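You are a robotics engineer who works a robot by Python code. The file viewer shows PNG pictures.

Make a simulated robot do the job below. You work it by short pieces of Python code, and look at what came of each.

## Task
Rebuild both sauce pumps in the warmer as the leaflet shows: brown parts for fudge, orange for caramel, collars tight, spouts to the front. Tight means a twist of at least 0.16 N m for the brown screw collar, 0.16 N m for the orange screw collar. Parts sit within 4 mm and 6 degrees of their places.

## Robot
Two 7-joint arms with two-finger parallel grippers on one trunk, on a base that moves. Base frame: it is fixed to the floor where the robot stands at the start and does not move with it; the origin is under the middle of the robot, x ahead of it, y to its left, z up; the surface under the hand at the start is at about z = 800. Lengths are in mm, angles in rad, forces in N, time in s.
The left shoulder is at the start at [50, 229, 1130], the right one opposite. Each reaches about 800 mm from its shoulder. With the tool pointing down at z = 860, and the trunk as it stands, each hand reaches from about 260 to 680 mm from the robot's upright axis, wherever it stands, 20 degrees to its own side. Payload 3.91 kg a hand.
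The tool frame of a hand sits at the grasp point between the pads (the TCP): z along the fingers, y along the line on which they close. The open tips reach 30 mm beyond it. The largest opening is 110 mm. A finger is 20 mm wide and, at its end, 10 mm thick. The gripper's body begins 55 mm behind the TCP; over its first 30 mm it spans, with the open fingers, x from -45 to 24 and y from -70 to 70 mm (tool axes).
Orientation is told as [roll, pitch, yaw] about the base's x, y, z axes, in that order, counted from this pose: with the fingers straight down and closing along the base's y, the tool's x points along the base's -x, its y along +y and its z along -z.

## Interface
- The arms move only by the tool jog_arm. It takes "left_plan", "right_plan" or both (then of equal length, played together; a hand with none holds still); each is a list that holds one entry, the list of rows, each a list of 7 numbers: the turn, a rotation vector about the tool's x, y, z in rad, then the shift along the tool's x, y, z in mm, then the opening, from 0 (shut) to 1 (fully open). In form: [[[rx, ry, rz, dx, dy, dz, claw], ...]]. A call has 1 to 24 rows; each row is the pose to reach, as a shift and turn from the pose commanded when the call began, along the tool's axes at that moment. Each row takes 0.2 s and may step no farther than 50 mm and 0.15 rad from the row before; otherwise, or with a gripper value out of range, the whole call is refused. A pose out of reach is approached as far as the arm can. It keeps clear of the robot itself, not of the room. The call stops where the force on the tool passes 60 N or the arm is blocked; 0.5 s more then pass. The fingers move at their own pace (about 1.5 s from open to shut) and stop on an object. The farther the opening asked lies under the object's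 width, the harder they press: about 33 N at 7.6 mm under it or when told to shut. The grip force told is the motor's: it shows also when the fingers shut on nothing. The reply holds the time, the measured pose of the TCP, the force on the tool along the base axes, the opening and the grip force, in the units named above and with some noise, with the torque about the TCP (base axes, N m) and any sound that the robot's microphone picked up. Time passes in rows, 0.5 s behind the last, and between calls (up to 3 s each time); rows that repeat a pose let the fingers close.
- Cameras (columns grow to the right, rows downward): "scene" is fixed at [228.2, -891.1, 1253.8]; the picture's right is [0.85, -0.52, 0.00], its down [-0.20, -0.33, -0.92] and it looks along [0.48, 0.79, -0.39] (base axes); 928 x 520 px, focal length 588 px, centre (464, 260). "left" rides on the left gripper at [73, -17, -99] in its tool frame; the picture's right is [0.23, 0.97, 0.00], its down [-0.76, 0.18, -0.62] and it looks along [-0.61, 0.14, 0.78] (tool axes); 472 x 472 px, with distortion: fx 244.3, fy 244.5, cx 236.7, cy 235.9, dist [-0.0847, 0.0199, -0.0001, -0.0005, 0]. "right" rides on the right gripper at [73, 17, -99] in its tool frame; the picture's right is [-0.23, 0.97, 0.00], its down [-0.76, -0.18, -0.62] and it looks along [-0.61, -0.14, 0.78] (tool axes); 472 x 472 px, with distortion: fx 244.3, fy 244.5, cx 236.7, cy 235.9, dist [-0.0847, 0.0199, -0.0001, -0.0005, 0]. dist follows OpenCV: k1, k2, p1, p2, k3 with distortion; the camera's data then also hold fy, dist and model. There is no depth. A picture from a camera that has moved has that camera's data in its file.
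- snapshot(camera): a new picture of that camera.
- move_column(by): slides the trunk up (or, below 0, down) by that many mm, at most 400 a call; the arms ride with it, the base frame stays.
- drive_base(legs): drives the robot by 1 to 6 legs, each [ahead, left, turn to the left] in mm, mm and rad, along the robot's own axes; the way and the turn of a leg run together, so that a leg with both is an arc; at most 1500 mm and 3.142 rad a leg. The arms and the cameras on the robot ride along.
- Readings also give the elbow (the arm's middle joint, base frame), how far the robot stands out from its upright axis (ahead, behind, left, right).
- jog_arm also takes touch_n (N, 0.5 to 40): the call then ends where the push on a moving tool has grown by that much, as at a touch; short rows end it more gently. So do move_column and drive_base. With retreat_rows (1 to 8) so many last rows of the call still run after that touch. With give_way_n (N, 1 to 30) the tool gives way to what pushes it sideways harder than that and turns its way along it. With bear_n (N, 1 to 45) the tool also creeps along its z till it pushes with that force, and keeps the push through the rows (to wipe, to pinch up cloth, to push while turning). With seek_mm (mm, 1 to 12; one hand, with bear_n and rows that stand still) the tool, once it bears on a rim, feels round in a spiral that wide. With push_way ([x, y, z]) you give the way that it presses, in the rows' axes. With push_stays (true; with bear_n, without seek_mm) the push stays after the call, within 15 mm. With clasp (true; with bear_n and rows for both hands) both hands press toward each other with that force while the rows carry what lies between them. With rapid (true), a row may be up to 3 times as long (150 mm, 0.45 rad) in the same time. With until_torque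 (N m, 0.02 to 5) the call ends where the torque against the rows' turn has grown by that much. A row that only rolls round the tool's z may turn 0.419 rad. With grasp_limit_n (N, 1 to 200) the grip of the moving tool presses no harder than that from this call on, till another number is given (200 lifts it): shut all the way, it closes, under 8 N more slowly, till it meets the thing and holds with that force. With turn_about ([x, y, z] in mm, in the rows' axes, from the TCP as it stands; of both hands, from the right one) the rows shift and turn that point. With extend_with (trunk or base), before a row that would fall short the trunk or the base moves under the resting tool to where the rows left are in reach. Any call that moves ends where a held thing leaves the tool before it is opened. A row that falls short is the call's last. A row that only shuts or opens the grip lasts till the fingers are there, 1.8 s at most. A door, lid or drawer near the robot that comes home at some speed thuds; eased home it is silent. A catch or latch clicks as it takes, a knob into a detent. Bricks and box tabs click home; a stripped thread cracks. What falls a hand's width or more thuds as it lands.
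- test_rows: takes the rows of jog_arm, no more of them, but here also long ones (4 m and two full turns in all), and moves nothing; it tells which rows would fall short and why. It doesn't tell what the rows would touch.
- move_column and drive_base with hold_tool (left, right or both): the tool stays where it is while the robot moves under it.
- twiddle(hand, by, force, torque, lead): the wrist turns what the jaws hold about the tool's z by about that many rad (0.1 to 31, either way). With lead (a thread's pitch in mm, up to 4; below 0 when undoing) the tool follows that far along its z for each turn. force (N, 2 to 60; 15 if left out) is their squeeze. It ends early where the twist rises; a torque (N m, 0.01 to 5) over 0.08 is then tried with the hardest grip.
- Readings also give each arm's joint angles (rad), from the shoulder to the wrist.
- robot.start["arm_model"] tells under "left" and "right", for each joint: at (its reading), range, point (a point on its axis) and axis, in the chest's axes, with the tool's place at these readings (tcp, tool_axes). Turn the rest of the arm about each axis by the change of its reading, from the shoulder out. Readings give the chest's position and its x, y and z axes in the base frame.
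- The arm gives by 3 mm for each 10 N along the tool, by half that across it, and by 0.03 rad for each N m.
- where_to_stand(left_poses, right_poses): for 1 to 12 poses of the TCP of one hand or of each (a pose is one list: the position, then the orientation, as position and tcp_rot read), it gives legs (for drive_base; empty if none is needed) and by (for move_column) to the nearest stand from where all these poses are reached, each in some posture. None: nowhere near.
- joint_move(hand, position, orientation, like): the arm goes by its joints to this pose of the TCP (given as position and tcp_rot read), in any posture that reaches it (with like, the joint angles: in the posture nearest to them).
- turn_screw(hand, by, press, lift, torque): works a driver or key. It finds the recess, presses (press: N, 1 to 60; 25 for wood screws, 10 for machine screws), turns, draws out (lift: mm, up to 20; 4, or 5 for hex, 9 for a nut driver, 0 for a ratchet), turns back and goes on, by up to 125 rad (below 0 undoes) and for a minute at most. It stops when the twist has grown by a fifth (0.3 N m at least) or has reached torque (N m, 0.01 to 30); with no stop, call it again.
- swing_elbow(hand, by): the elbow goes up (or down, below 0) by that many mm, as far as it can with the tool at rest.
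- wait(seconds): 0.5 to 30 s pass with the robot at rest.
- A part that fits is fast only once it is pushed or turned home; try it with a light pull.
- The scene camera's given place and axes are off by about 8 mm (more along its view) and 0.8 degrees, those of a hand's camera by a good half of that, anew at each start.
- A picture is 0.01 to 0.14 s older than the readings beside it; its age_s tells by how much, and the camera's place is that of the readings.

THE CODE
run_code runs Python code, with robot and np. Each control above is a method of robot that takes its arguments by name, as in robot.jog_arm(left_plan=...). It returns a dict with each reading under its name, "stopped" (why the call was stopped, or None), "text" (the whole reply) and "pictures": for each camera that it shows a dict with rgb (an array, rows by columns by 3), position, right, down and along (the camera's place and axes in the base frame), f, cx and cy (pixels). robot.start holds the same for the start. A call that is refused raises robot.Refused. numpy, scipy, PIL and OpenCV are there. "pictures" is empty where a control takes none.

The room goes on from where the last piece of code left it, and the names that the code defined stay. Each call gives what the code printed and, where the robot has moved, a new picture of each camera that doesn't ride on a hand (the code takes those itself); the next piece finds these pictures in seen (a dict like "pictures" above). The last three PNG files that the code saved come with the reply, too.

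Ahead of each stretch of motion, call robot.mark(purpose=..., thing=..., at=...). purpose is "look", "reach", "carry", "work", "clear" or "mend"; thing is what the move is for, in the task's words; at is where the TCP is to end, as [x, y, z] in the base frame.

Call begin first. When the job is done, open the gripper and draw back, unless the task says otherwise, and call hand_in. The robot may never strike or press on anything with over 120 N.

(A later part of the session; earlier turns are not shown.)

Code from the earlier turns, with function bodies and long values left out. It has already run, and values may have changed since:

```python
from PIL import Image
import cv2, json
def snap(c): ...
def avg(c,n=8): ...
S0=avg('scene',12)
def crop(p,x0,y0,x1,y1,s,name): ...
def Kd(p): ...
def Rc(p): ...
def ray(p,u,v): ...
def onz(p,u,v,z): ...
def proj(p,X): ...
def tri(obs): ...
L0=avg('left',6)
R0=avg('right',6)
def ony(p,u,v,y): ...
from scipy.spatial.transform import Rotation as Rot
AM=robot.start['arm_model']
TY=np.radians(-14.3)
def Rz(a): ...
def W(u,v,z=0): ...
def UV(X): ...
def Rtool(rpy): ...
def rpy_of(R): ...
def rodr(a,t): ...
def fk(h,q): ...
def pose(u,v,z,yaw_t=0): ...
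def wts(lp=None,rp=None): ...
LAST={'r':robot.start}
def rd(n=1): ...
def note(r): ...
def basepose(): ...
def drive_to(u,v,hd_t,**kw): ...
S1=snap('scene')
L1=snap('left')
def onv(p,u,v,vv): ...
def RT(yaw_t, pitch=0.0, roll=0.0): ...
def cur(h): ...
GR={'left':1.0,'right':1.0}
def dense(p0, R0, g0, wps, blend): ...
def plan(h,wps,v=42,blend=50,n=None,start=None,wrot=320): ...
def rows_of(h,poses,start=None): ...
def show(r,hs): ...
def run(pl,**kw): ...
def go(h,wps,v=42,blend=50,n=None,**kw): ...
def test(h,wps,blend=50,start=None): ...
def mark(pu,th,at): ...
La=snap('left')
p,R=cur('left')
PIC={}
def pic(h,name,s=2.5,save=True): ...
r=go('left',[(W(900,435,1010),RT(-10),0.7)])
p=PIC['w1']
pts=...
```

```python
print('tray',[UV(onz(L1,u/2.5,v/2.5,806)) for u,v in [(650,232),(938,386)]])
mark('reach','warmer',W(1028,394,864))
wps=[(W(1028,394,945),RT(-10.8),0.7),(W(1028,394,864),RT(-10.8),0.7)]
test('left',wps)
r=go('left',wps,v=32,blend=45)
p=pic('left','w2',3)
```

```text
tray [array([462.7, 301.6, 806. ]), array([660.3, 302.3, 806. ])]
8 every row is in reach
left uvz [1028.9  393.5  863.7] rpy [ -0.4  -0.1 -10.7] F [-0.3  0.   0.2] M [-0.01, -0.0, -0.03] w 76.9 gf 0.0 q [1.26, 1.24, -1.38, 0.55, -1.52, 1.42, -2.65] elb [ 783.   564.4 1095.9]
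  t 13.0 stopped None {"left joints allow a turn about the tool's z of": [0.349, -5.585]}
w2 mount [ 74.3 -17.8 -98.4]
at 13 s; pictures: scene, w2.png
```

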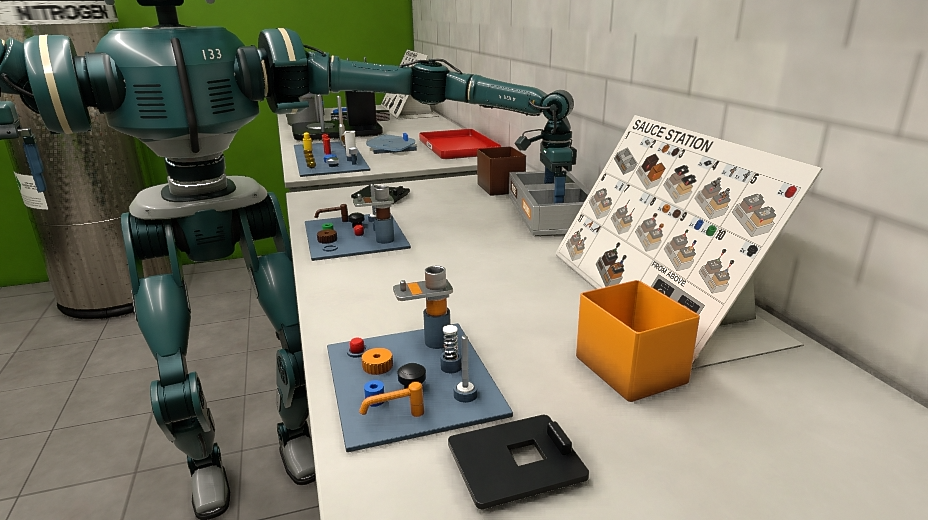

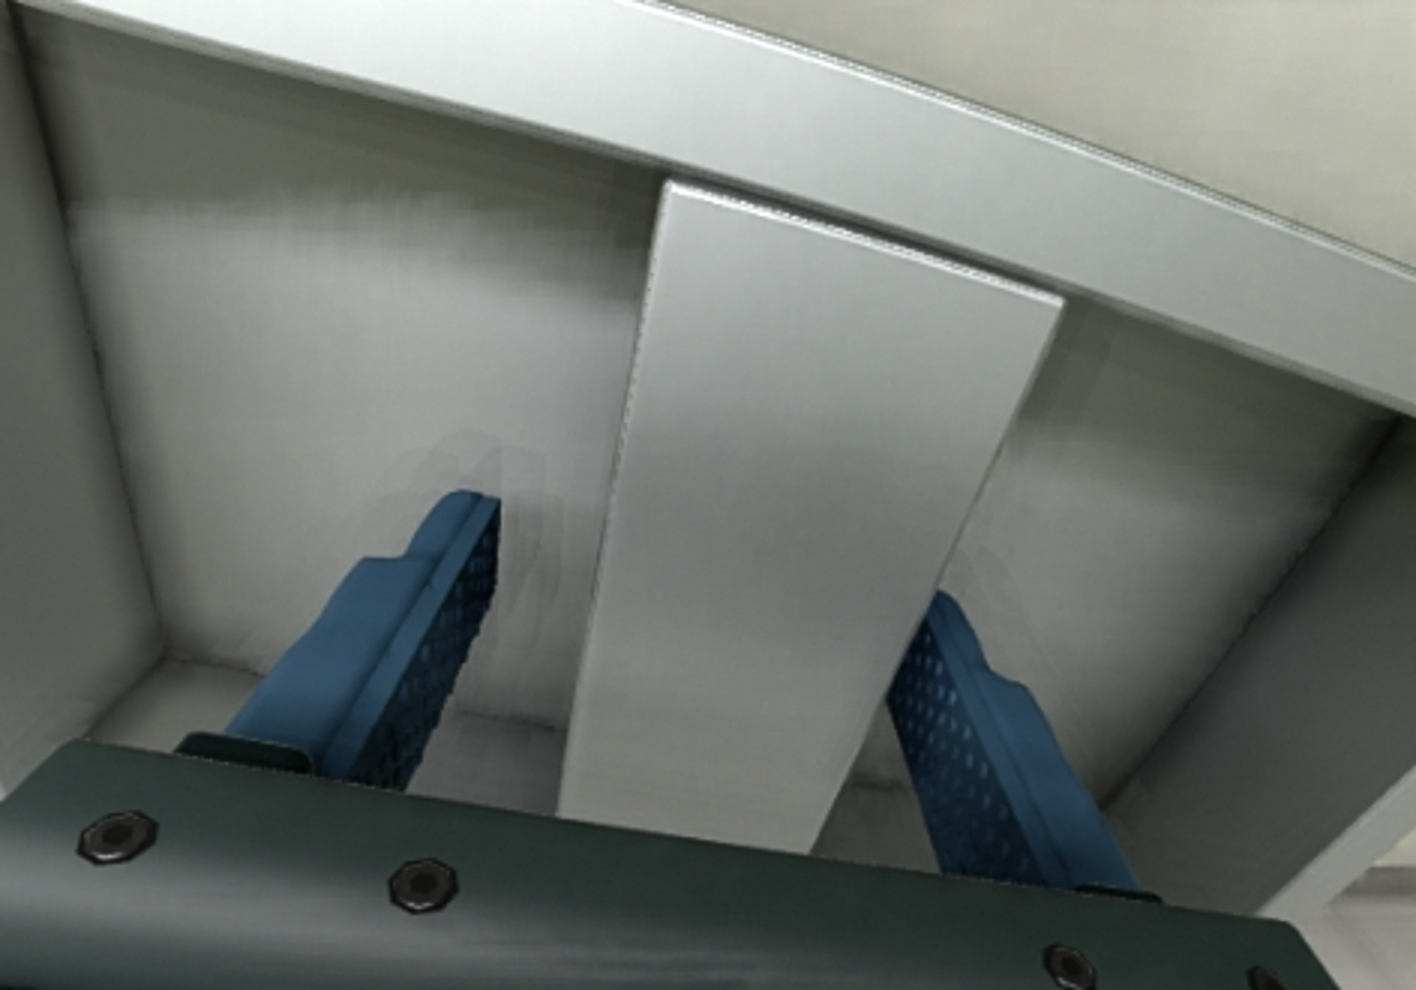

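```python
p1,p2=PIC['w1'],PIC['w2']
for a,b in [((558,585),(666,180)),((682,607),(1064,299)),((818,785),(1108,803))]:
    X,e=tri([(p1,a[0]/3,a[1]/3),(p2,b[0]/3,b[1]/3)]); print(UV(X),e)
MN={'left':(np.array([73.,-17,-99]),np.array([[0.2275,0.9738,0.0],[-0.762,0.178,-0.6225],[-0.6063,0.1415,0.7826]]).T),
    'right':(np.array([73.,17,-99]),np.array([[-0.2275,0.9738,0.0],[-0.762,-0.178,-0.6225],[-0.6063,-0.1415,0.7826]]).T)}
for h in MN: MN[h]=(MN[h][0],Rot.from_matrix(MN[h][1]).as_matrix())
def toolcam(p,M=None):
    t,R=M if M is not None else MT[p['hand']]
    q=dict(p); q['position']=t; q['right'],q['down'],q['along']=R.T; return q
MT=dict(MN)
q=toolcam(p1)
for X in [(10,-38.45,30),(-10,-38.45,30),(10,38.45,30),(-10,38.45,30)]: print(X,proj(q,X)[0]*3)
q=toolcam(p2)
print([onz(q,u/3,v/3,-3) for u,v in [(666,180),(1064,299),(557,815),(812,853)]])
crop(p1,130,150,190,220,14,'a.png');crop(p1,280,180,340,250,14,'b.png')
```

```text
[955.3 385.9 878. ] [array([0., 0.]), array([-0.1, -0. ])]
[964.1 429.5 874.2] [array([-0.2, -0.3]), array([0.6, 0.9])]
[1092.4  504.3  827.6] [array([ 0.1, -2.2]), array([-0.2,  4.2])]
(10, -38.45, 30) [522.5 515.2]
(-10, -38.45, 30) [514.9 605.1]
(10, 38.45, 30) [906.3 596.7]
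(-10, 38.45, 30) [871.1 674.7]
[array([ 69.3, -21.1,  -3. ]), array([69. , 27.4, -3. ]), array([-33.4, -22.1,  -3. ]), array([-32.9,  28.6,  -3. ])]
at 13 s; pictures: a.png, b.png
```

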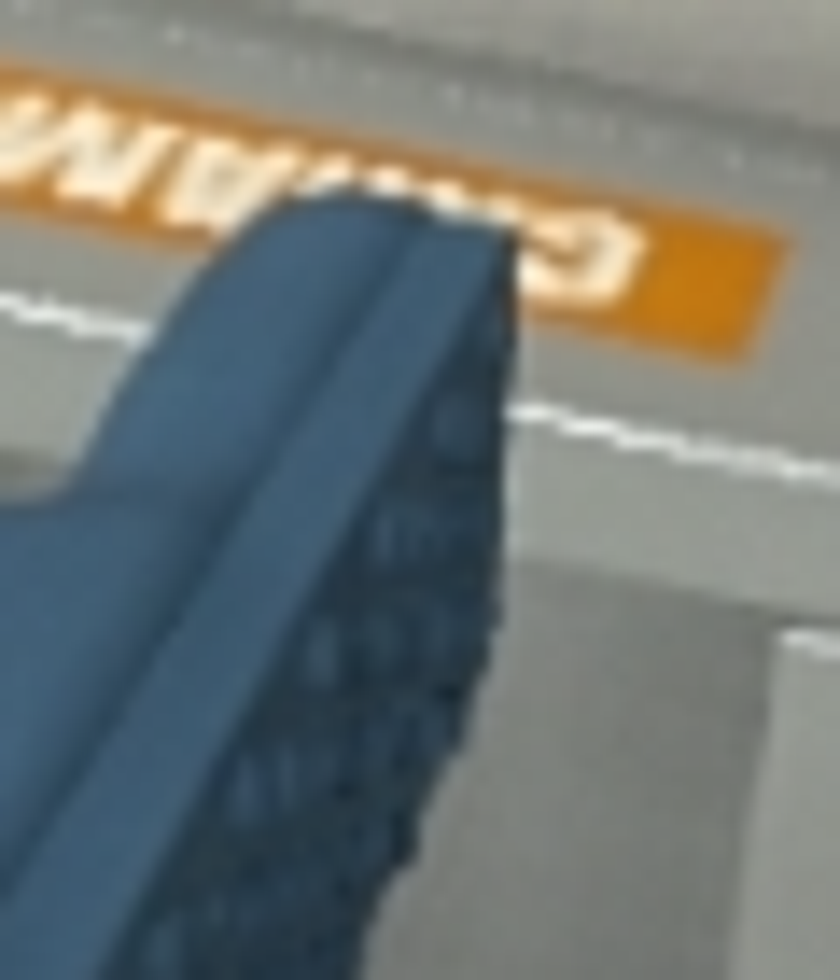

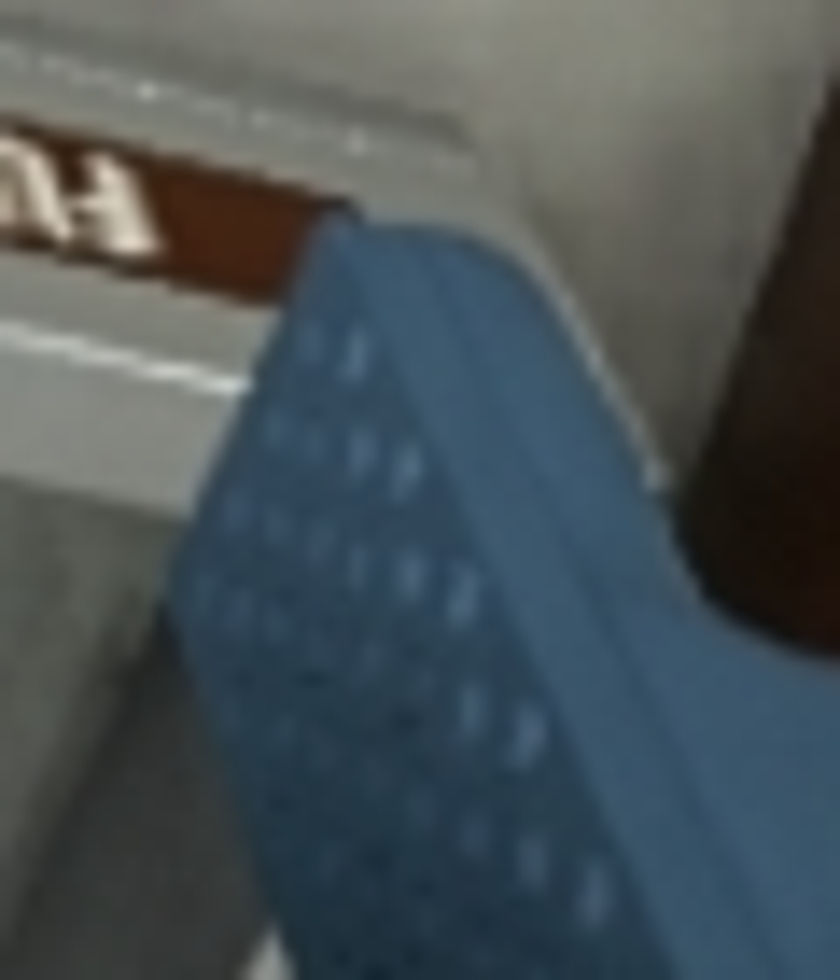

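```python
def rel(h,rows,**kw):
    r=note(robot.jog_arm(**{h+'_plan':[[[float(x) for x in row] for row in rows]]},**kw)); GR[h]=rows[-1][6]; show(r,[h]); return r
r=rel('left',[[0,0,0,5,3.5,0,0.6],[0,0,0,5,3.5,0,0.0]])
p=pic('left','w3',3)
mark('carry','warmer',W(760,370,864))
r=rel('left',[[0,0,0,0,0,-d,0] for d in (4,10,18,24,24,24)],touch_n=30)
```

```text
left uvz [1025.7  397.4  863.3] rpy [ -0.1  -0.2 -10.7] F [ 0.4  2.7 -0.1] M [-0.04, -0.01, -0.02] w 47.5 gf 33.3 q [1.24, 1.28, -1.38, 0.63, -1.52, 1.41, -2.61] elb [ 785.1  576.4 1095.8]
  t 14.2 stopped None {"left joints allow a turn about the tool's z of": [0.349, -5.585]}
w3 mount [ 73.7 -17.  -97.8]
left uvz [1025.9  397.3  863.7] rpy [ -0.1  -0.2 -11.1] F [ 5.8 -0.3 -6.9] M [-0.04, 0.1, -0.08] w 47.5 gf 32.6 q [1.24, 1.29, -1.38, 0.64, -1.52, 1.42, -2.62] elb [ 788.8  579.1 1096.4]
  t 15.7 stopped stopped in row 4 (left hand): the force on the tool changed by as much as was asked; the commanded pose now lies on the row's line, as far along as the tool got {"left joints allow a turn about the tool's z of": [0.349, -5.585], 'stopped in row 4 (left hand)': "the force on the tool changed by as much as was asked; the commanded pose now lies on the row's line, as far along as the tool got"}
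at 16 s; pictures: scene, w3.png
```

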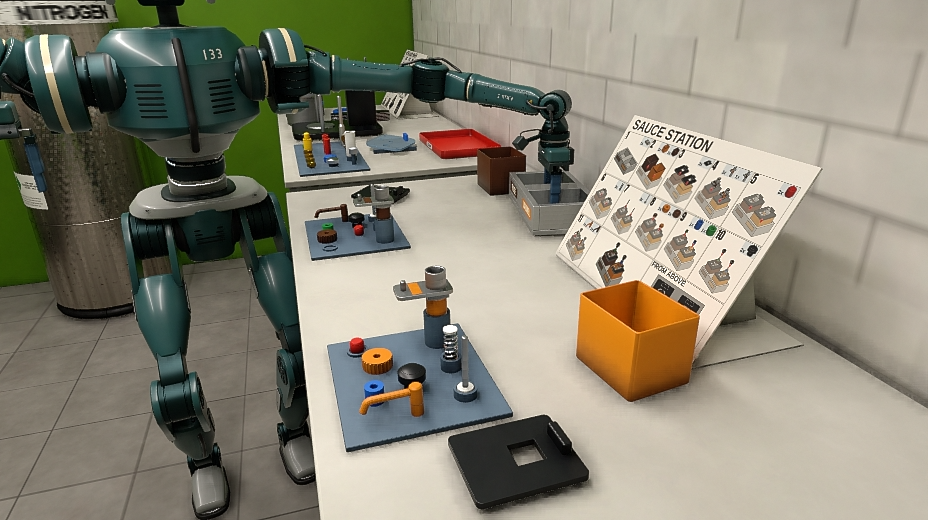

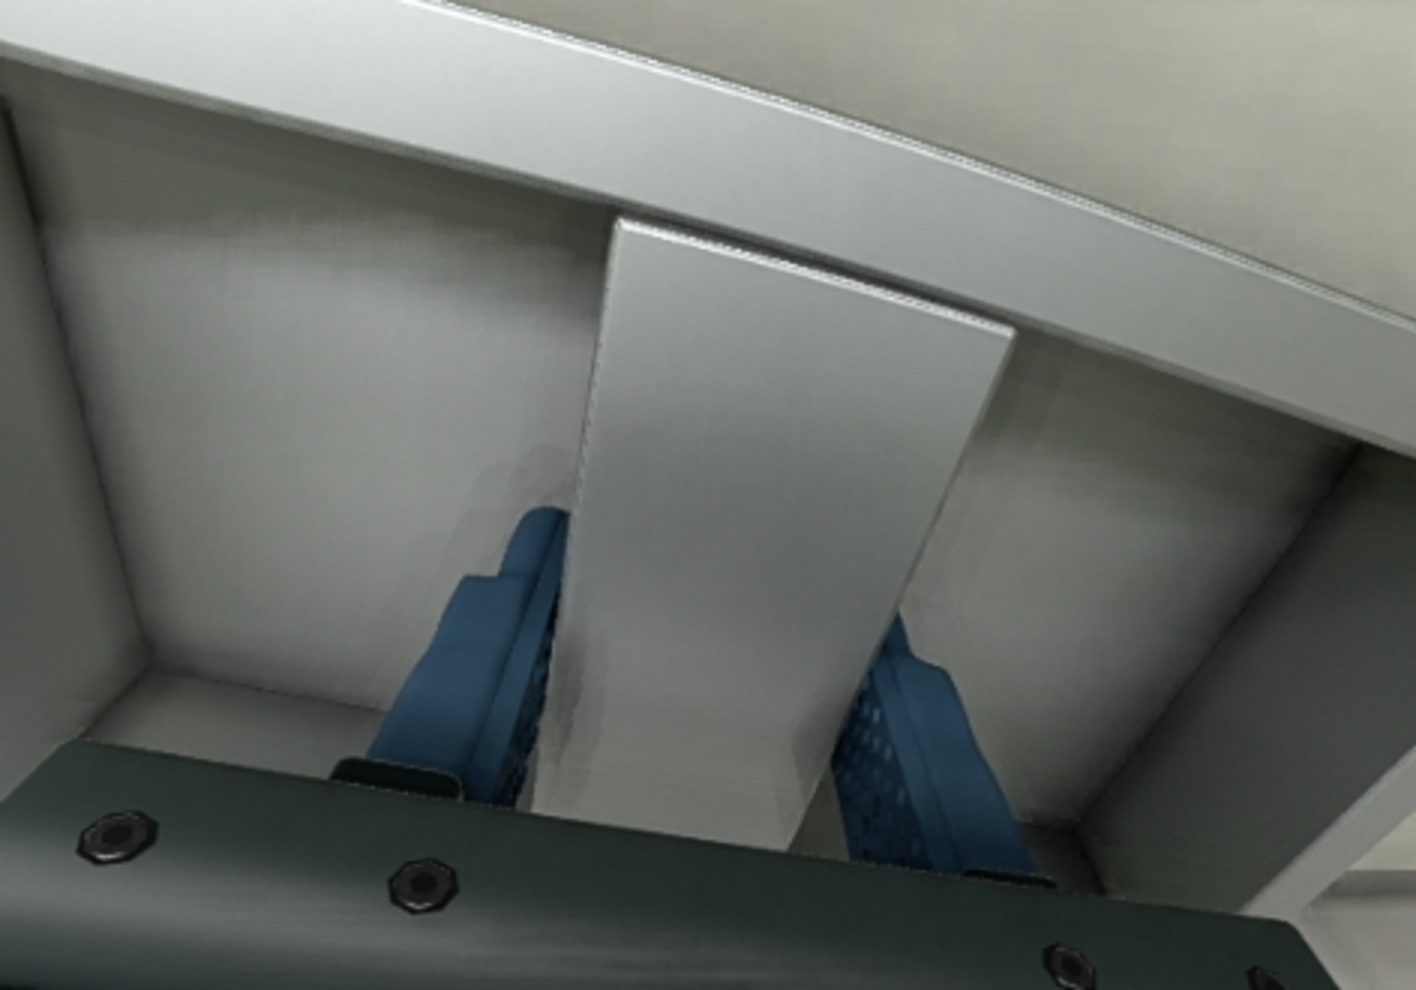

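```python
S2=snap('scene'); p=pic('left','w4',3)
a=cv2.cvtColor(S0['rgb'],cv2.COLOR_RGB2GRAY).astype(np.float32); b=cv2.cvtColor(S2['rgb'],cv2.COLOR_RGB2GRAY).astype(np.float32)
def shift(a,b,x0,y0,x1,y1):
    M=np.eye(2,3,dtype=np.float32)
    cc,M=cv2.findTransformECC(a[y0:y1,x0:x1],b[y0:y1,x0:x1],M,cv2.MOTION_TRANSLATION,(3,100,1e-6),None,1); return round(cc,3),M[:,2].round(3).tolist()
print('warmer',shift(a,b,512,204,560,240),'jar',shift(a,b,470,140,505,200),'tray',shift(a,b,320,300,520,450))
a=cv2.cvtColor(PIC['w3']['rgb'],cv2.COLOR_RGB2GRAY).astype(np.float32); b=cv2.cvtColor(p['rgb'],cv2.COLOR_RGB2GRAY).astype(np.float32)
print('divider',shift(a,b,190,50,350,130))
crop(S0,495,160,595,250,12,'a.png')
```

```text
w4 mount [ 74.6 -17.1 -98.3]
warmer (0.948, [0.052000001072883606, -0.041999999433755875]) jar (0.995, [-0.05400000140070915, -0.008999999612569809]) tray (0.989, [0.0729999989271164, -0.02500000037252903])
divider (0.982, [-0.9700000286102295, -0.6809999942779541])
at 16 s; pictures: w4.png, a.png
```

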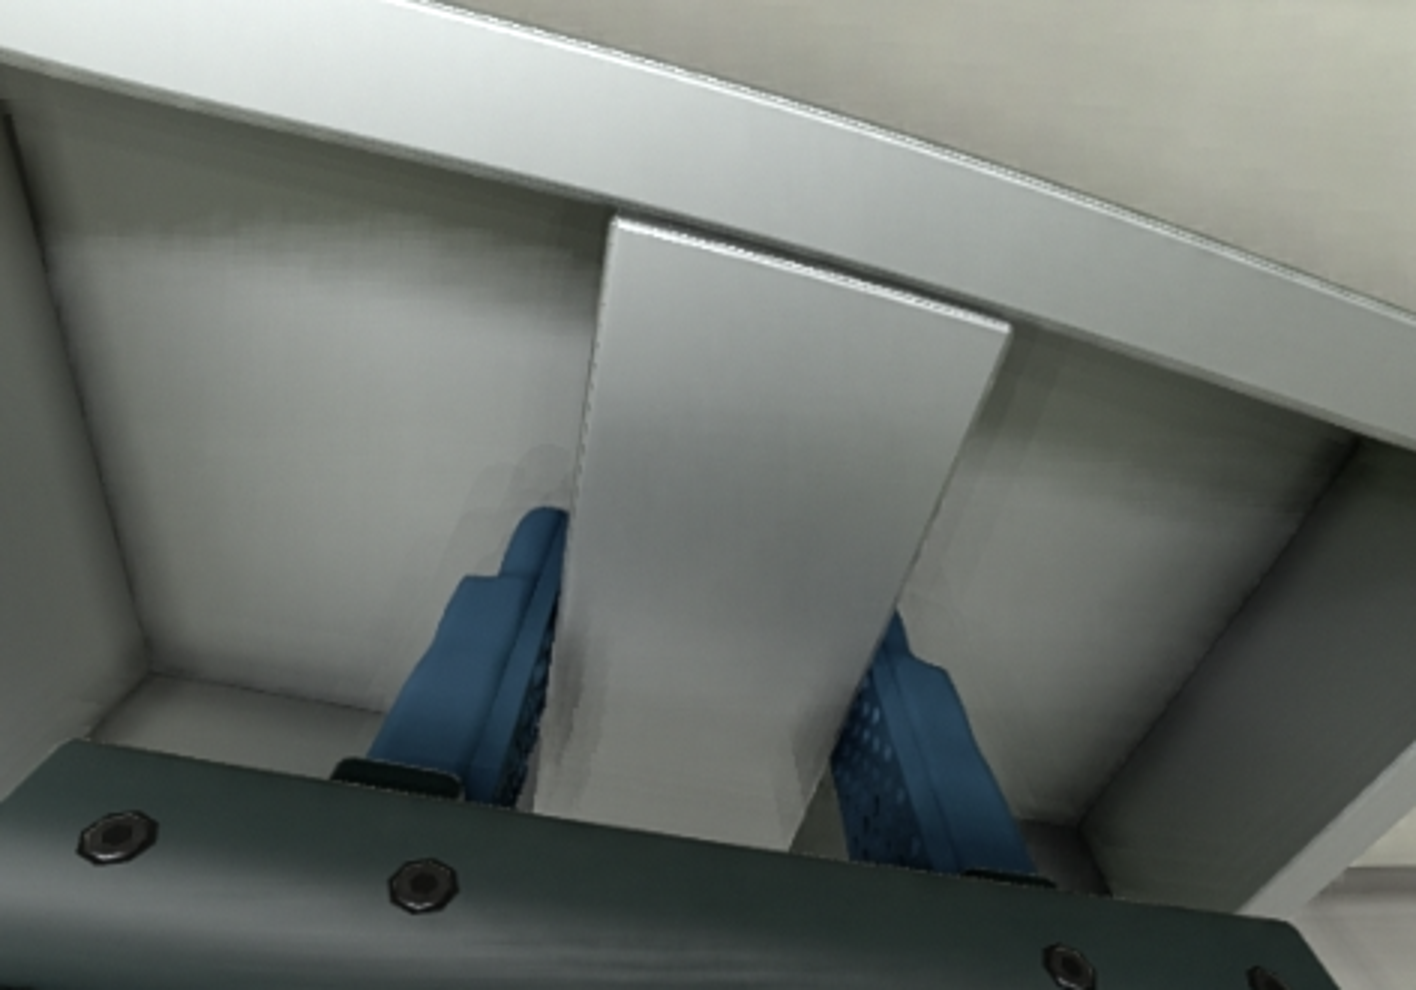

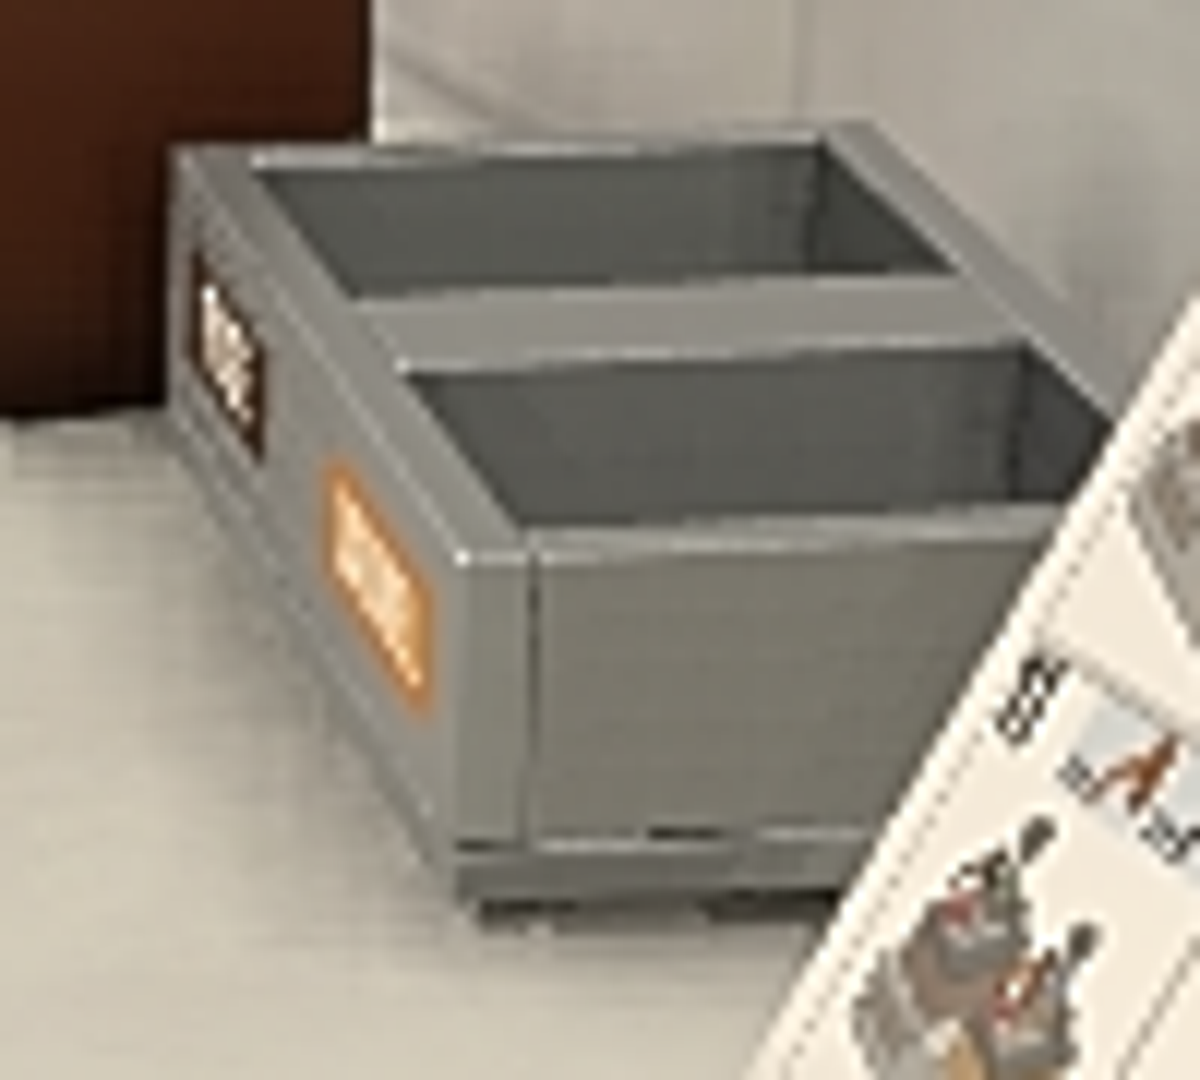

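```python
def T3(obs):
    X,e=tri(obs); return UV(X),np.round(np.abs(e).max(),1)
l0=lambda x,y:(L0,180+x/7,180+y/7)
l1=lambda x,y:(L1,x/2.5,y/2.5)
print('collar',T3([l0(673,428),l1(814,89)]))
print('valve',T3([l0(570,614),l1(944,144)]))
print('knob',T3([l0(720,690),l1(1045,20)]))
for n,o,z in [('spacer',l0(832,512),824),('spout',l0(906,730),862),('spring',l1(1108,156),880),('neck',l1(1061,345),935),('pin',l1(965,290),920),('plunger base',l1(1155,0),822)]:
    print(n,UV(onz(*o,z)))
r0=lambda x,y:(R0,90+x/5,120+y/5)
s0=lambda x,y:(S0,310+x/5,250+y/5)
for n,a,b in [('collar',r0(999,329),s0(334,528)),('valve',r0(1176,266),s0(235,453)),('spacer',r0(736,281),s0(320,680)),('knob',r0(770,445),s0(510,605)),('spout',r0(592,453),s0(528,680)),('rod',r0(645,735),s0(772,436)),('spring',r0(866,680),s0(700,394)),('pin',r0(1172,663),s0(465,158))]:
    print('O',n,T3([a,b]))
def vtest(stand,poses,h='left'):
    u,v,hd,zc=stand; c,hh=basepose()
    dR=Rz(hh-(TY+np.radians(hd))); c1=W(u,v,zc)
    ps=[(dR@(p-c1)+c,dR@R,0.5) for p,R in poses]
    r=robot.test_rows(**{h+'_plan':[rows_of(h,ps)]}); return r['text']
```

```text
collar (array([503.6, 383.7, 824. ]), np.float64(4.2))
valve (array([569.7, 392.2, 829.6]), np.float64(4.4))
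knob (array([575.3, 444.8, 833.1]), np.float64(3.9))
spacer [511.7 436.2 824. ]
spout [543.1 475.7 862. ]
spring [606.8 412.6 880. ]
neck [605.  346.7 935. ]
pin [565.6 345.6 920. ]
plunger base [615.8 475.  822. ]
O collar (array([ 524.9, -119.1,  823.2]), np.float64(3.8))
O valve (array([504.1, -72.7, 823.9]), np.float64(4.2))
O spacer (array([ 509.5, -194.6,  828.2]), np.float64(3.7))
O knob (array([ 559.9, -183.3,  832. ]), np.float64(3.7))
O spout (array([ 554.1, -234.4,  845.4]), np.float64(3.2))
O rod (array([ 620.2, -218.5,  890.9]), np.float64(2.9))
O spring (array([ 620.5, -152.4,  866.5]), np.float64(2.9))
O pin (array([573.7, -80.9, 909.3]), np.float64(3.8))
at 16 s; pictures: none, as the robot has not moved
```

```python
def PP(u,v,z,yaw,pitch=0): return (W(u,v,z),RT(yaw,pitch))
wf=PP(1050,468,1020,60); wc=PP(1021,318,1020,60)
for st in [(235,415,-80,1230),(235,415,-80,1283),(235,520,-80,1230),(235,560,-80,1200)]:
    print('STAND',st)
    for n,(u,v,z,yaw) in dict(collar=(505,384,840,40),spacer=(510,438,840,40),valve=(572,392,840,40),spring=(610,410,880,40),body=(608,346,940,70),knob=(570,447,850,40),plunger=(616,475,890,40),spout=(548,478,860,0)).items():
        up=max(z+70,960)
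        print(n,vtest(st,[PP(900,400,1020,60),PP(720,400,1000,yaw),PP(u+30,v,up,yaw),PP(u,v,z+40,yaw),PP(u,v,z,yaw),PP(u,v,z+40,yaw),PP(720,400,1000,yaw),wf])[:260])
```

```text
place from which the rows are in reach)
spacer left hand would fall short: row 3, 4, 5, 6, 7 (row 3: joint 2, 4 at its end (1 is at the shoulder); short by 163.0 mm and 0.0 rad; another posture of the arm reaches the last pose; with extend_with the robot looks for a place from which the rows are in reach)
valve left hand would fall short: row 3, 4, 5, 6, 7 (row 3: joint 4 at its end (1 is at the shoulder); short by 99.0 mm and 0.0 rad; another posture of the arm reaches the last pose; with extend_with the robot looks for a place from which the rows are in reach)
spring left hand would fall short: row 3, 4, 5, 6, 7 (row 3: joint 2, 4 at its end (1 is at the shoulder); short by 61.0 mm and 0.0 rad; another posture of the arm reaches the last pose; with extend_with the robot looks for a place from which the rows are in reach)
body left hand would fall short: row 3, 4, 5, 6, 7 (row 3: joint 4 at its end (1 is at the shoulder); short by 71.0 mm and 0.0 rad; another posture of the arm reaches the last pose; with extend_with the robot looks for a place from which the rows are in reach)
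knob left hand would fall short: row 3, 4, 5, 6, 7 (row 3: joint 2, 4 at its end (1 is at the shoulder); short by 108.0 mm and 0.0 rad; another posture of the arm reaches the last pose; with extend_with the robot looks for a place from which the rows are in reach)
plunger left hand would fall short: row 3, 4, 5, 6, 7 (row 3: joint 2, 4 at its end (1 is at the shoulder); short by 70.0 mm and 0.0 rad; another posture of the arm reaches the last pose; with extend_with the robot looks for a place from which the rows are in reach)
spout left hand would fall short: row 3, 4, 5, 6, 7 (row 3: joint 2, 4 at its end (1 is at the shoulder); short by 135.0 mm and 0.0 rad; another posture of the arm reaches the last pose; with extend_with the robot looks for a place from which the rows are in reach)
STAND (235, 415, -80, 1283)
collar left hand would fall short: row 3, 4, 5, 6, 7 (row 3: joint 4 at its end (1 is at the shoulder); short by 148.0 mm and 0.0 rad; another posture of the arm reaches the last pose; with extend_with the robot looks for a place from which the rows are in reach)
spacer left hand would fall short: row 3, 4, 5, 6, 7 (row 3: joint 4 at its end (1 is at the shoulder); short by 145.0 mm and 0.0 rad; another posture of the arm reaches the last pose; with extend_with the robot looks for a place from which the rows are in reach)
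valve left hand would fall short: row 3, 4, 5, 7 (row 3: joint 4 at its end (1 is at the shoulder); short by 77.0 mm and 0.0 rad; another posture of the arm reaches the last pose; with extend_with the robot looks for a place from which the rows are in reach)
spring left hand would fall short: row 3, 4, 6 (row 3: joint 4 at its end (1 is at the shoulder); short by 32.0 mm and 0.0 rad; another posture of the arm reaches the last pose; with extend_with the robot looks for a place from which the rows are in reach)
body left hand would fall short: row 3, 4, 5, 6, 7 (row 3: joint 4 at its end (1 is at the shoulder); short by 53.0 mm and 0.0 rad; another posture of the arm reaches the last pose; with extend_with the robot looks for a place from which the rows are in reach)
knob left hand would fall short: row 3, 4, 5, 6, 7 (row 3: joint 4 at its end (1 is at the shoulder); short by 84.0 mm and 0.0 rad; another posture of the arm reaches the last pose; with extend_with the robot looks for a place from which the rows are in reach)
plunger left hand would fall short: row 4, 6 (row 4: joint 4 at its end (1 is at the shoulder); short by 32.0 mm and 0.0 rad; another posture of the arm reaches the last pose; with extend_with the robot looks for a place from which the rows are in reach)
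spout left hand would fall short: row 3, 4, 5, 6, 7 (row 3: joint 4 at its end (1 is at the shoulder); short by 112.0 mm and 0.0 rad; another posture of the arm reaches the last pose; with extend_with the robot looks for a place from which the rows are in reach)
STAND (235, 520, -80, 1230)
collar left hand would fall short: row 3, 4, 5, 6, 7 (row 3: joint 4 at its end (1 is at the shoulder); short by 128.0 mm and 0.0 rad; another posture of the arm reaches the last pose; with extend_with the robot looks for a place from which the rows are in reach)
spacer left hand would fall short: row 3, 4, 5, 6, 7 (row 3: joint 4 at its end (1 is at the shoulder); short by 135.0 mm and 0.0 rad; another posture of the arm reaches the last pose; with extend_with the robot looks for a place from which the rows are in reach)
valve left hand would fall short: row 3, 4, 5, 6, 7 (row 3: joint 4 at its end (1 is at the shoulder); short by 59.0 mm and 0.0 rad; another posture of the arm reaches the last pose; with extend_with the robot looks for a place from which the rows are in reach)
spring left hand would fall short: row 3, 4, 6, 7 (row 3: joint 4 at its end (1 is at the shoulder); short by 23.0 mm and 0.0 rad; another posture of the arm reaches the last pose; with extend_with the robot looks for a place from which the rows are in reach)
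body left hand would fall short: row 4, 6 (row 4: joint 4 at its end (1 is at the shoulder); short by 9.0 mm and 0.0 rad; another posture of the arm reaches the last pose; with extend_with the robot looks for a place from which the rows are in reach)
knob left hand would fall short: row 3, 4, 5, 6, 7 (row 3: joint 4 at its end (1 is at the shoulder); short by 81.0 mm and 0.0 rad; another posture of the arm reaches the last pose; with extend_with the robot looks for a place from which the rows are in reach)
plunger left hand would fall short: row 3, 4, 5, 6, 7 (row 3: joint 4 at its end (1 is at the shoulder); short by 51.0 mm and 0.0 rad; another posture of the arm reaches the last pose; with extend_with the robot looks for a place from which the rows are in reach)
spout left hand would fall short: row 3, 4, 5, 6, 7 (row 3: joint 4 at its end (1 is at the shoulder); short by 114.0 mm and 0.0 rad; another posture of the arm reaches the last pose; with extend_with the robot looks for a place from which the rows are in reach)
STAND (235, 560, -80, 1200)
collar left hand would fall short: row 3, 4, 5, 6, 7 (row 3: joint 4 at its end (1 is at the shoulder); short by 94.0 mm and 0.0 rad; another posture of the arm reaches the last pose; with extend_with the robot looks for a place from which the rows are in reach)
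spacer left hand would fall short: row 3, 4, 5, 6, 7 (row 3: joint 4 at its end (1 is at the shoulder); short by 115.0 mm and 0.0 rad; another posture of the arm reaches the last pose; with extend_with the robot looks for a place from which the rows are in reach)
valve left hand would fall short: row 3, 4 (row 3: joint 4 at its end (1 is at the shoulder); short by 26.0 mm and 0.0 rad; another posture of the arm reaches the last pose; with extend_with the robot looks for a place from which the rows are in reach)
spring left hand would fall short: row 4, 6 (row 4: joint 4 at its end (1 is at the shoulder); short by 48.0 mm and 0.0 rad; another posture of the arm reaches the last pose; with extend_with the robot looks for a place from which the rows are in reach)
body every row is in reach
knob left hand would fall short: row 3, 4, 5, 6, 7 (row 3: joint 4 at its end (1 is at the shoulder); short by 64.0 mm and 0.0 rad; another posture of the arm reaches the last pose; with extend_with the robot looks for a place from which the rows are in reach)
plunger left hand would fall short: row 3, 4, 5, 6, 7 (row 3: joint 4 at its end (1 is at the shoulder); short by 38.0 mm and 0.0 rad; another posture of the arm reaches the last pose; with extend_with the robot looks for a place from which the rows are in reach)
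spout left hand would fall short: row 3, 4, 5, 6, 7 (row 3: joint 4 at its end (1 is at the shoulder); short by 98.0 mm and 0.0 rad; another posture of the arm reaches the last pose; with extend_with the robot looks for a place from which the rows are in reach)
at 16 s; pictures: scene
```

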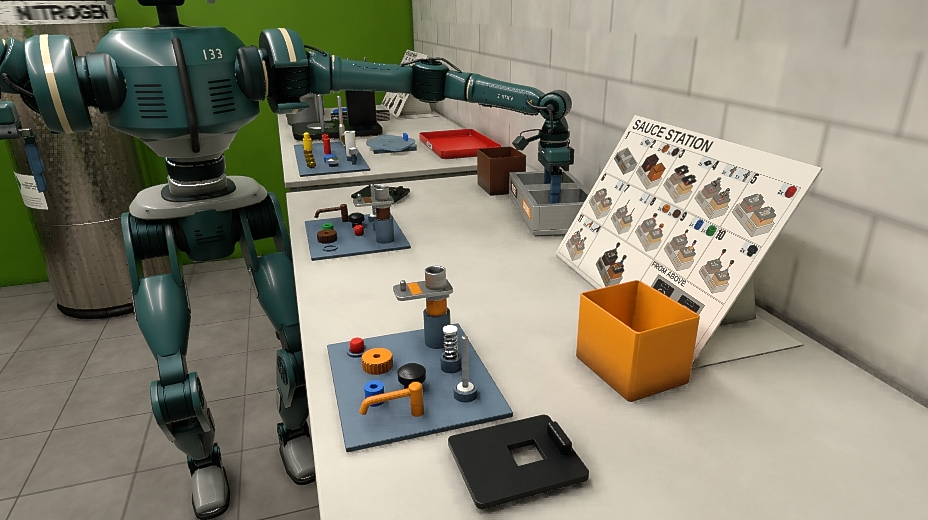

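```python
q=np.array(AM['left']['at'])
for j in (0.035,0.3,0.45,0.6,0.8,1.0,1.5,2.0,2.3,2.4,2.513):
    q[3]=j; t,R,pts,_=fk('left',q); print(j,round(np.linalg.norm(pts[5]-pts[1])),end='; ')
print()
import re
def short(t):
    m=re.search(r'would fall short: (.*?\))',t); return t[:130] if not m else re.sub(r'\(1 is at the shoulder','',t[26:170])
BP=dict(collar=(505,384,840,40),spacer=(510,438,840,40),valve=(572,392,840,40),spring=(610,410,880,40),body=(608,346,940,70),knob=(570,447,850,40),plunger=(616,475,890,40),spout=(548,478,860,0))
for st in [(247,630,-79,1130),(247,630,-79,1250),(240,680,-79,1250),(220,720,-79,1200)]:
    print('STAND',st)
    for n,(u,v,z,yaw) in BP.items():
        up=max(z+70,950)
        print(n,short(vtest(st,[PP(900,400,1020,60),PP(750,380,1000,yaw),PP(u+30,v,up,yaw),PP(u,v,z+40,yaw),PP(u,v,z,yaw)])))
```

```text
0.035 611; 0.3 609; 0.45 604; 0.6 595; 0.8 578; 1.0 555; 1.5 474; 2.0 363; 2.3 286; 2.4 259; 2.513 227; 
STAND (247, 630, -79, 1130)
collar every row is in reach
spacer : row 3, 4, 5 (row 3: joint 4 at its end ); short by 44.0 mm and 0.0 rad; the last pose is in reach with the trunk moved by
valve every row is in reach
spring every row is in reach
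body every row is in reach
knob : row 3, 4, 5 (row 3: joint 4 at its end ); short by 11.0 mm and 0.0 rad; the last pose is in reach with the trunk moved by
plunger : row 4, 5 (row 4: joint 4 at its end ); short by 43.0 mm and 0.0 rad; the last pose is in reach with the trunk moved by 10
spout : row 3, 4, 5 (row 3: joint 4 at its end ); short by 56.0 mm and 0.0 rad; the last pose is in reach with the trunk moved by
STAND (247, 630, -79, 1250)
collar every row is in reach
spacer : row 3 (row 3: joint 4 at its end ); short by 8.0 mm and 0.0 rad; another posture of the arm reaches the last pose; with e
valve every row is in reach
spring every row is in reach
body every row is in reach
knob every row is in reach
plunger every row is in reach
spout : row 3, 4 (row 3: joint 4 at its end ); short by 33.0 mm and 0.0 rad; another posture of the arm reaches the last pose; wi
STAND (240, 680, -79, 1250)
collar every row is in reach
spacer every row is in reach
valve every row is in reach
spring every row is in reach
body every row is in reach
knob every row is in reach
plunger every row is in reach
spout every row is in reach
STAND (220, 720, -79, 1200)
collar every row is in reach
spacer every row is in reach
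valve every row is in reach
spring every row is in reach
body every row is in reach
knob every row is in reach
plunger every row is in reach
spout every row is in reach
at 16 s; pictures: scene
```

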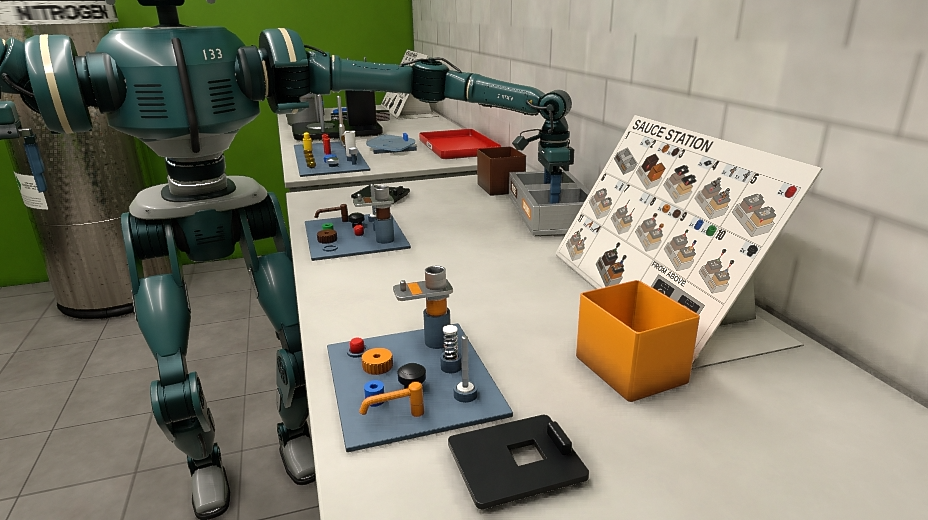

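```python
c,hh=basepose()
def onbody(p,u,v,x):
    o,r=ray(p,u,v);o=Rz(-hh)@(o-np.r_[c[:2],0]);r=Rz(-hh)@r; return o+r*(x-o[0])/r[0]
crop(S1,100,150,330,520,4,'a.png')
for px,x in [((200,228),60),((193,180),50),((123,220),20),((127,250),50),((134,285),90),((140,320),140),((151,385),190),((188,475),30),((193,500),100),((279,215),20),((291,250),60)]:
    print(px,onbody(S1,*px,x))
BP=dict(collar=(505,384,840,40),spacer=(510,438,840,40),valve=(572,392,840,40),spring=(610,410,880,40),body=(608,346,940,70),knob=(570,447,850,40),plunger=(616,475,890,40),spout=(548,478,860,170),lid=(680,660,850,90))
for st in [(225,230,-85,1130),(225,230,-85,1230)]:
    print('STAND',st)
    for n,(u,v,z,yaw) in BP.items():
        up=max(z+70,950)
        print(n,short(vtest(st,[PP(900,300,1020,90),PP(800,400,1000,90),PP(u+30,v+20,up,90),PP(u,v,z+40,90),PP(u,v,z,90)])))
```

```text
(200, 228) [ 60.  -20.  805.3]
(193, 180) [ 50.  -15.9 913.9]
(123, 220) [  20.  -167.9  835.9]
(127, 250) [  50.  -171.8  776.4]
(134, 285) [  90.  -171.6  708.6]
(140, 320) [ 140.  -172.5  646.6]
(151, 385) [ 190.  -177.6  512.9]
(188, 475) [  30.  -156.8  123.3]
(193, 500) [ 100.  -154.7   97.3]
(279, 215) [ 20.  162.6 796.1]
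(291, 250) [ 60.  173.7 715.4]
STAND (225, 230, -85, 1130)
collar : row 3, 4, 5 (row 3: joint 2, 7 at its end ); short by 148.0 mm and 0.017 rad; the last pose is in reach with the trunk mo
spacer : row 3, 4, 5 (row 3: joint 2, 7 at its end ); short by 144.0 mm and 0.0 rad; another posture of the arm reaches the last p
valve : row 3, 4, 5 (row 3: joint 2, 7 at its end ); short by 82.0 mm and 0.0 rad; another posture of the arm reaches the last po
spring : row 3, 4, 5 (row 3: joint 2, 7 at its end ); short by 35.0 mm and 0.017 rad; another posture of the arm reaches the last 
body : row 3, 4, 5 (row 3: joint 2, 7 at its end ); short by 57.0 mm and 0.0 rad; the last pose is in reach with the trunk moved
knob : row 3, 4, 5 (row 3: joint 2, 7 at its end ); short by 79.0 mm and 0.017 rad; another posture of the arm reaches the last 
plunger : row 3, 4, 5 (row 3: joint 2, 3, 7 at its end ); short by 39.0 mm and 0.0 rad; another posture of the arm reaches the last
spout : row 3, 4, 5 (row 3: joint 2, 3, 7 at its end ); short by 102.0 mm and 0.017 rad; another posture of the arm reaches the l
lid : row 3, 4, 5 (row 3: joint 2, 3 at its end ); short by 147.0 mm and 0.0 rad; another posture of the arm reaches the last p
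STAND (225, 230, -85, 1230)
collar : row 3, 4, 5 (row 3: joint 2, 7 at its end ); short by 115.0 mm and 0.017 rad; another posture of the arm reaches the last
spacer : row 3, 4, 5 (row 3: joint 2, 3, 7 at its end ); short by 115.0 mm and 0.0 rad; another posture of the arm reaches the las
valve : row 3, 4, 5 (row 3: joint 2, 7 at its end ); short by 44.0 mm and 0.017 rad; another posture of the arm reaches the last 
spring : row 4, 5 (row 4: joint 2, 3, 7 at its end ); short by 48.0 mm and 0.017 rad; another posture of the arm reaches the last 
body : row 4, 5 (row 4: joint 4 at its end ); short by 23.0 mm and 0.0 rad; another posture of the arm reaches the last pose; wi
knob : row 3, 4, 5 (row 3: the arm would meet the robot's body; short by 39.0 mm and 0.0 rad; another posture of the arm reaches the last pose; with 
plunger : row 4, 5 (row 4: the arm would meet the robot's body; short by 31.0 mm and 0.0 rad; another posture of the arm reaches the last pose; with ext
spout : row 3, 4, 5 (row 3: the arm would meet the robot's body; short by 62.0 mm and 0.0 rad; another posture of the arm reaches the last pose; with 
lid every row is in reach
at 16 s; pictures: scene, a.png
```

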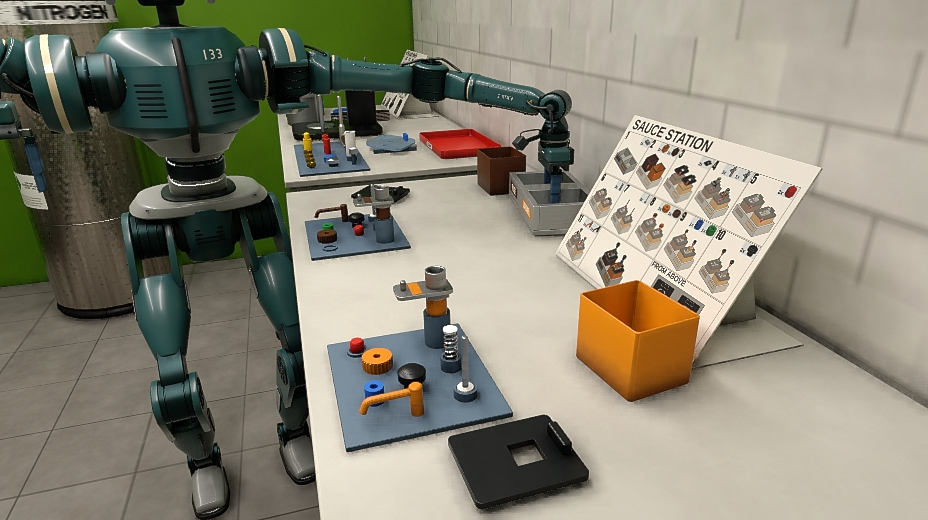

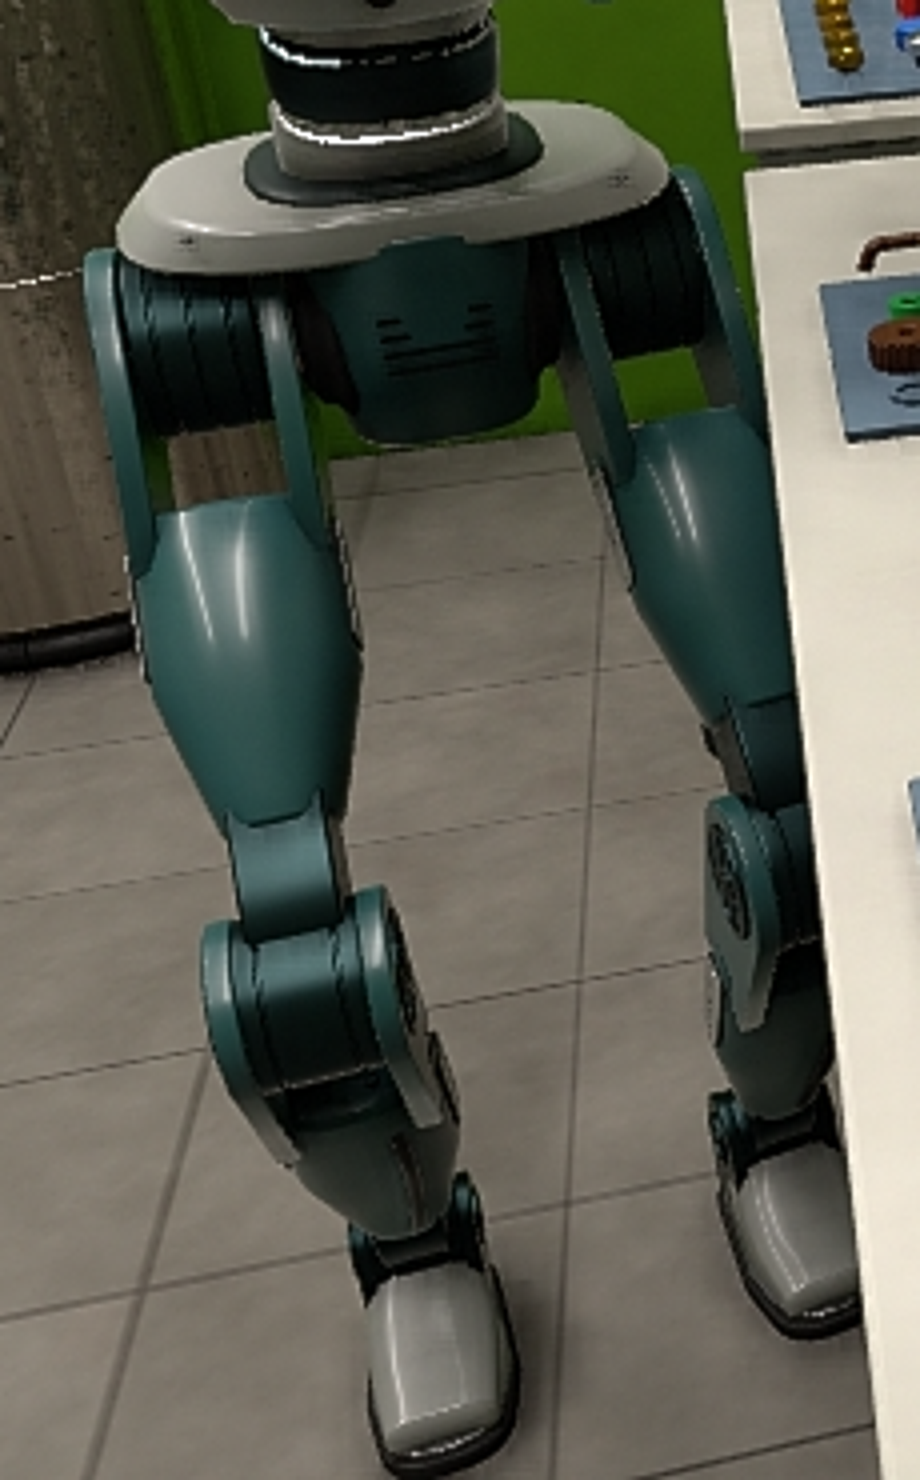

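```python
from scipy.ndimage import map_coordinates, gaussian_filter
def samp(img,xy):
    # xy in edge-convention pixel coords
    xy=np.asarray(xy); return np.stack([map_coordinates(img[...,c],[xy[...,1]-0.5,xy[...,0]-0.5],order=3,mode='nearest',prefilter=False) for c in range(img.shape[2])],-1)
def prep(p):
    if 'f32' not in p:
        from scipy.ndimage import spline_filter
        im=p['rgb'].astype(float)
        p['f32']=np.stack([spline_filter(gaussian_filter(im[...,c],0.45),order=3,mode='nearest') for c in range(3)],-1)
    return p['f32']
def snap_edge(p,pts,nrm,hw=3.,thr=3.,pol=0,chan=None):
    im=prep(p); t=np.arange(-hw-0.5,hw+0.51,0.125)
    xy=pts[:,None,:]+t[None,:,None]*nrm[:,None,:]
    v=samp(im,xy); d=(v[:,8:]-v[:,:-8]); tt=t[4:-4]
    if chan is not None: g=d@np.array(chan,float)
    elif pol: g=pol*d.mean(-1)
    else: g=np.sqrt((d**2).mean(-1))
    k=g.argmax(1); gm=g.max(1); ok=(k>0)&(k<len(tt)-1)&(gm>thr)
    kk=np.clip(k,1,len(tt)-2); i=np.arange(len(k)); a,b,c=g[i,kk-1],g[i,kk],g[i,kk+1]
    off=tt[kk]+0.125*0.5*(a-c)/np.minimum(a-2*b+c,-1e-9)
    return pts+off[:,None]*nrm,ok,gm
def seg(p,a,b,s=1.,hw=2.5,step=1.5,**kw):
    a=np.array(a,float)/s;b=np.array(b,float)/s;L=np.linalg.norm(b-a);d=(b-a)/L
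    pts=np.linspace(a,b,max(4,int(L/step)));n=np.tile([-d[1],d[0]],(len(pts),1))
    e,ok,g=snap_edge(p,pts,n,hw,**kw); return e[ok]
def undist(p,xy):
    K,d=Kd(p); x=cv2.undistortPointsIter(np.asarray(xy,float).reshape(-1,1,2),K,d,None,None,(3,50,1e-9))[:,0]; return np.c_[x,np.ones(len(x))]
def overlay(p,name,box=(0,0,472,330),s=3,pts=(),curves=()):
    x0,y0,x1,y1=box
    im=np.array(Image.fromarray(p['rgb']).crop(box).resize((int((x1-x0)*s),int((y1-y0)*s)),Image.BICUBIC))
    for P_ in pts:
        for x,y in P_: cv2.circle(im,(int(((x-x0)*s-.5)*16),int(((y-y0)*s-.5)*16)),20,(255,0,255),-1,cv2.LINE_AA,4)
    cols=[(0,255,0),(255,255,0),(0,255,255),(255,0,0)]
    for i,C in enumerate(curves):
        C=np.asarray(C)
        if np.abs(C).max()<5000: cv2.polylines(im,[(((C-[x0,y0])*s-.5)*16).astype(np.int32)],False,cols[i%4],1,cv2.LINE_AA,4)
    Image.fromarray(im).save(name)
for nm,p_ in (('L0',L0),('L1',L1)):
    p_['hand']='left'; PIC[nm]=p_
crop(L1,10,145,160,275,9,'a.png');crop(L1,300,190,440,320,9,'b.png')
crop(PIC['w1'],50,150,400,310,4,'c.png')
```

```text
at 16 s; pictures: a.png, b.png, c.png
```

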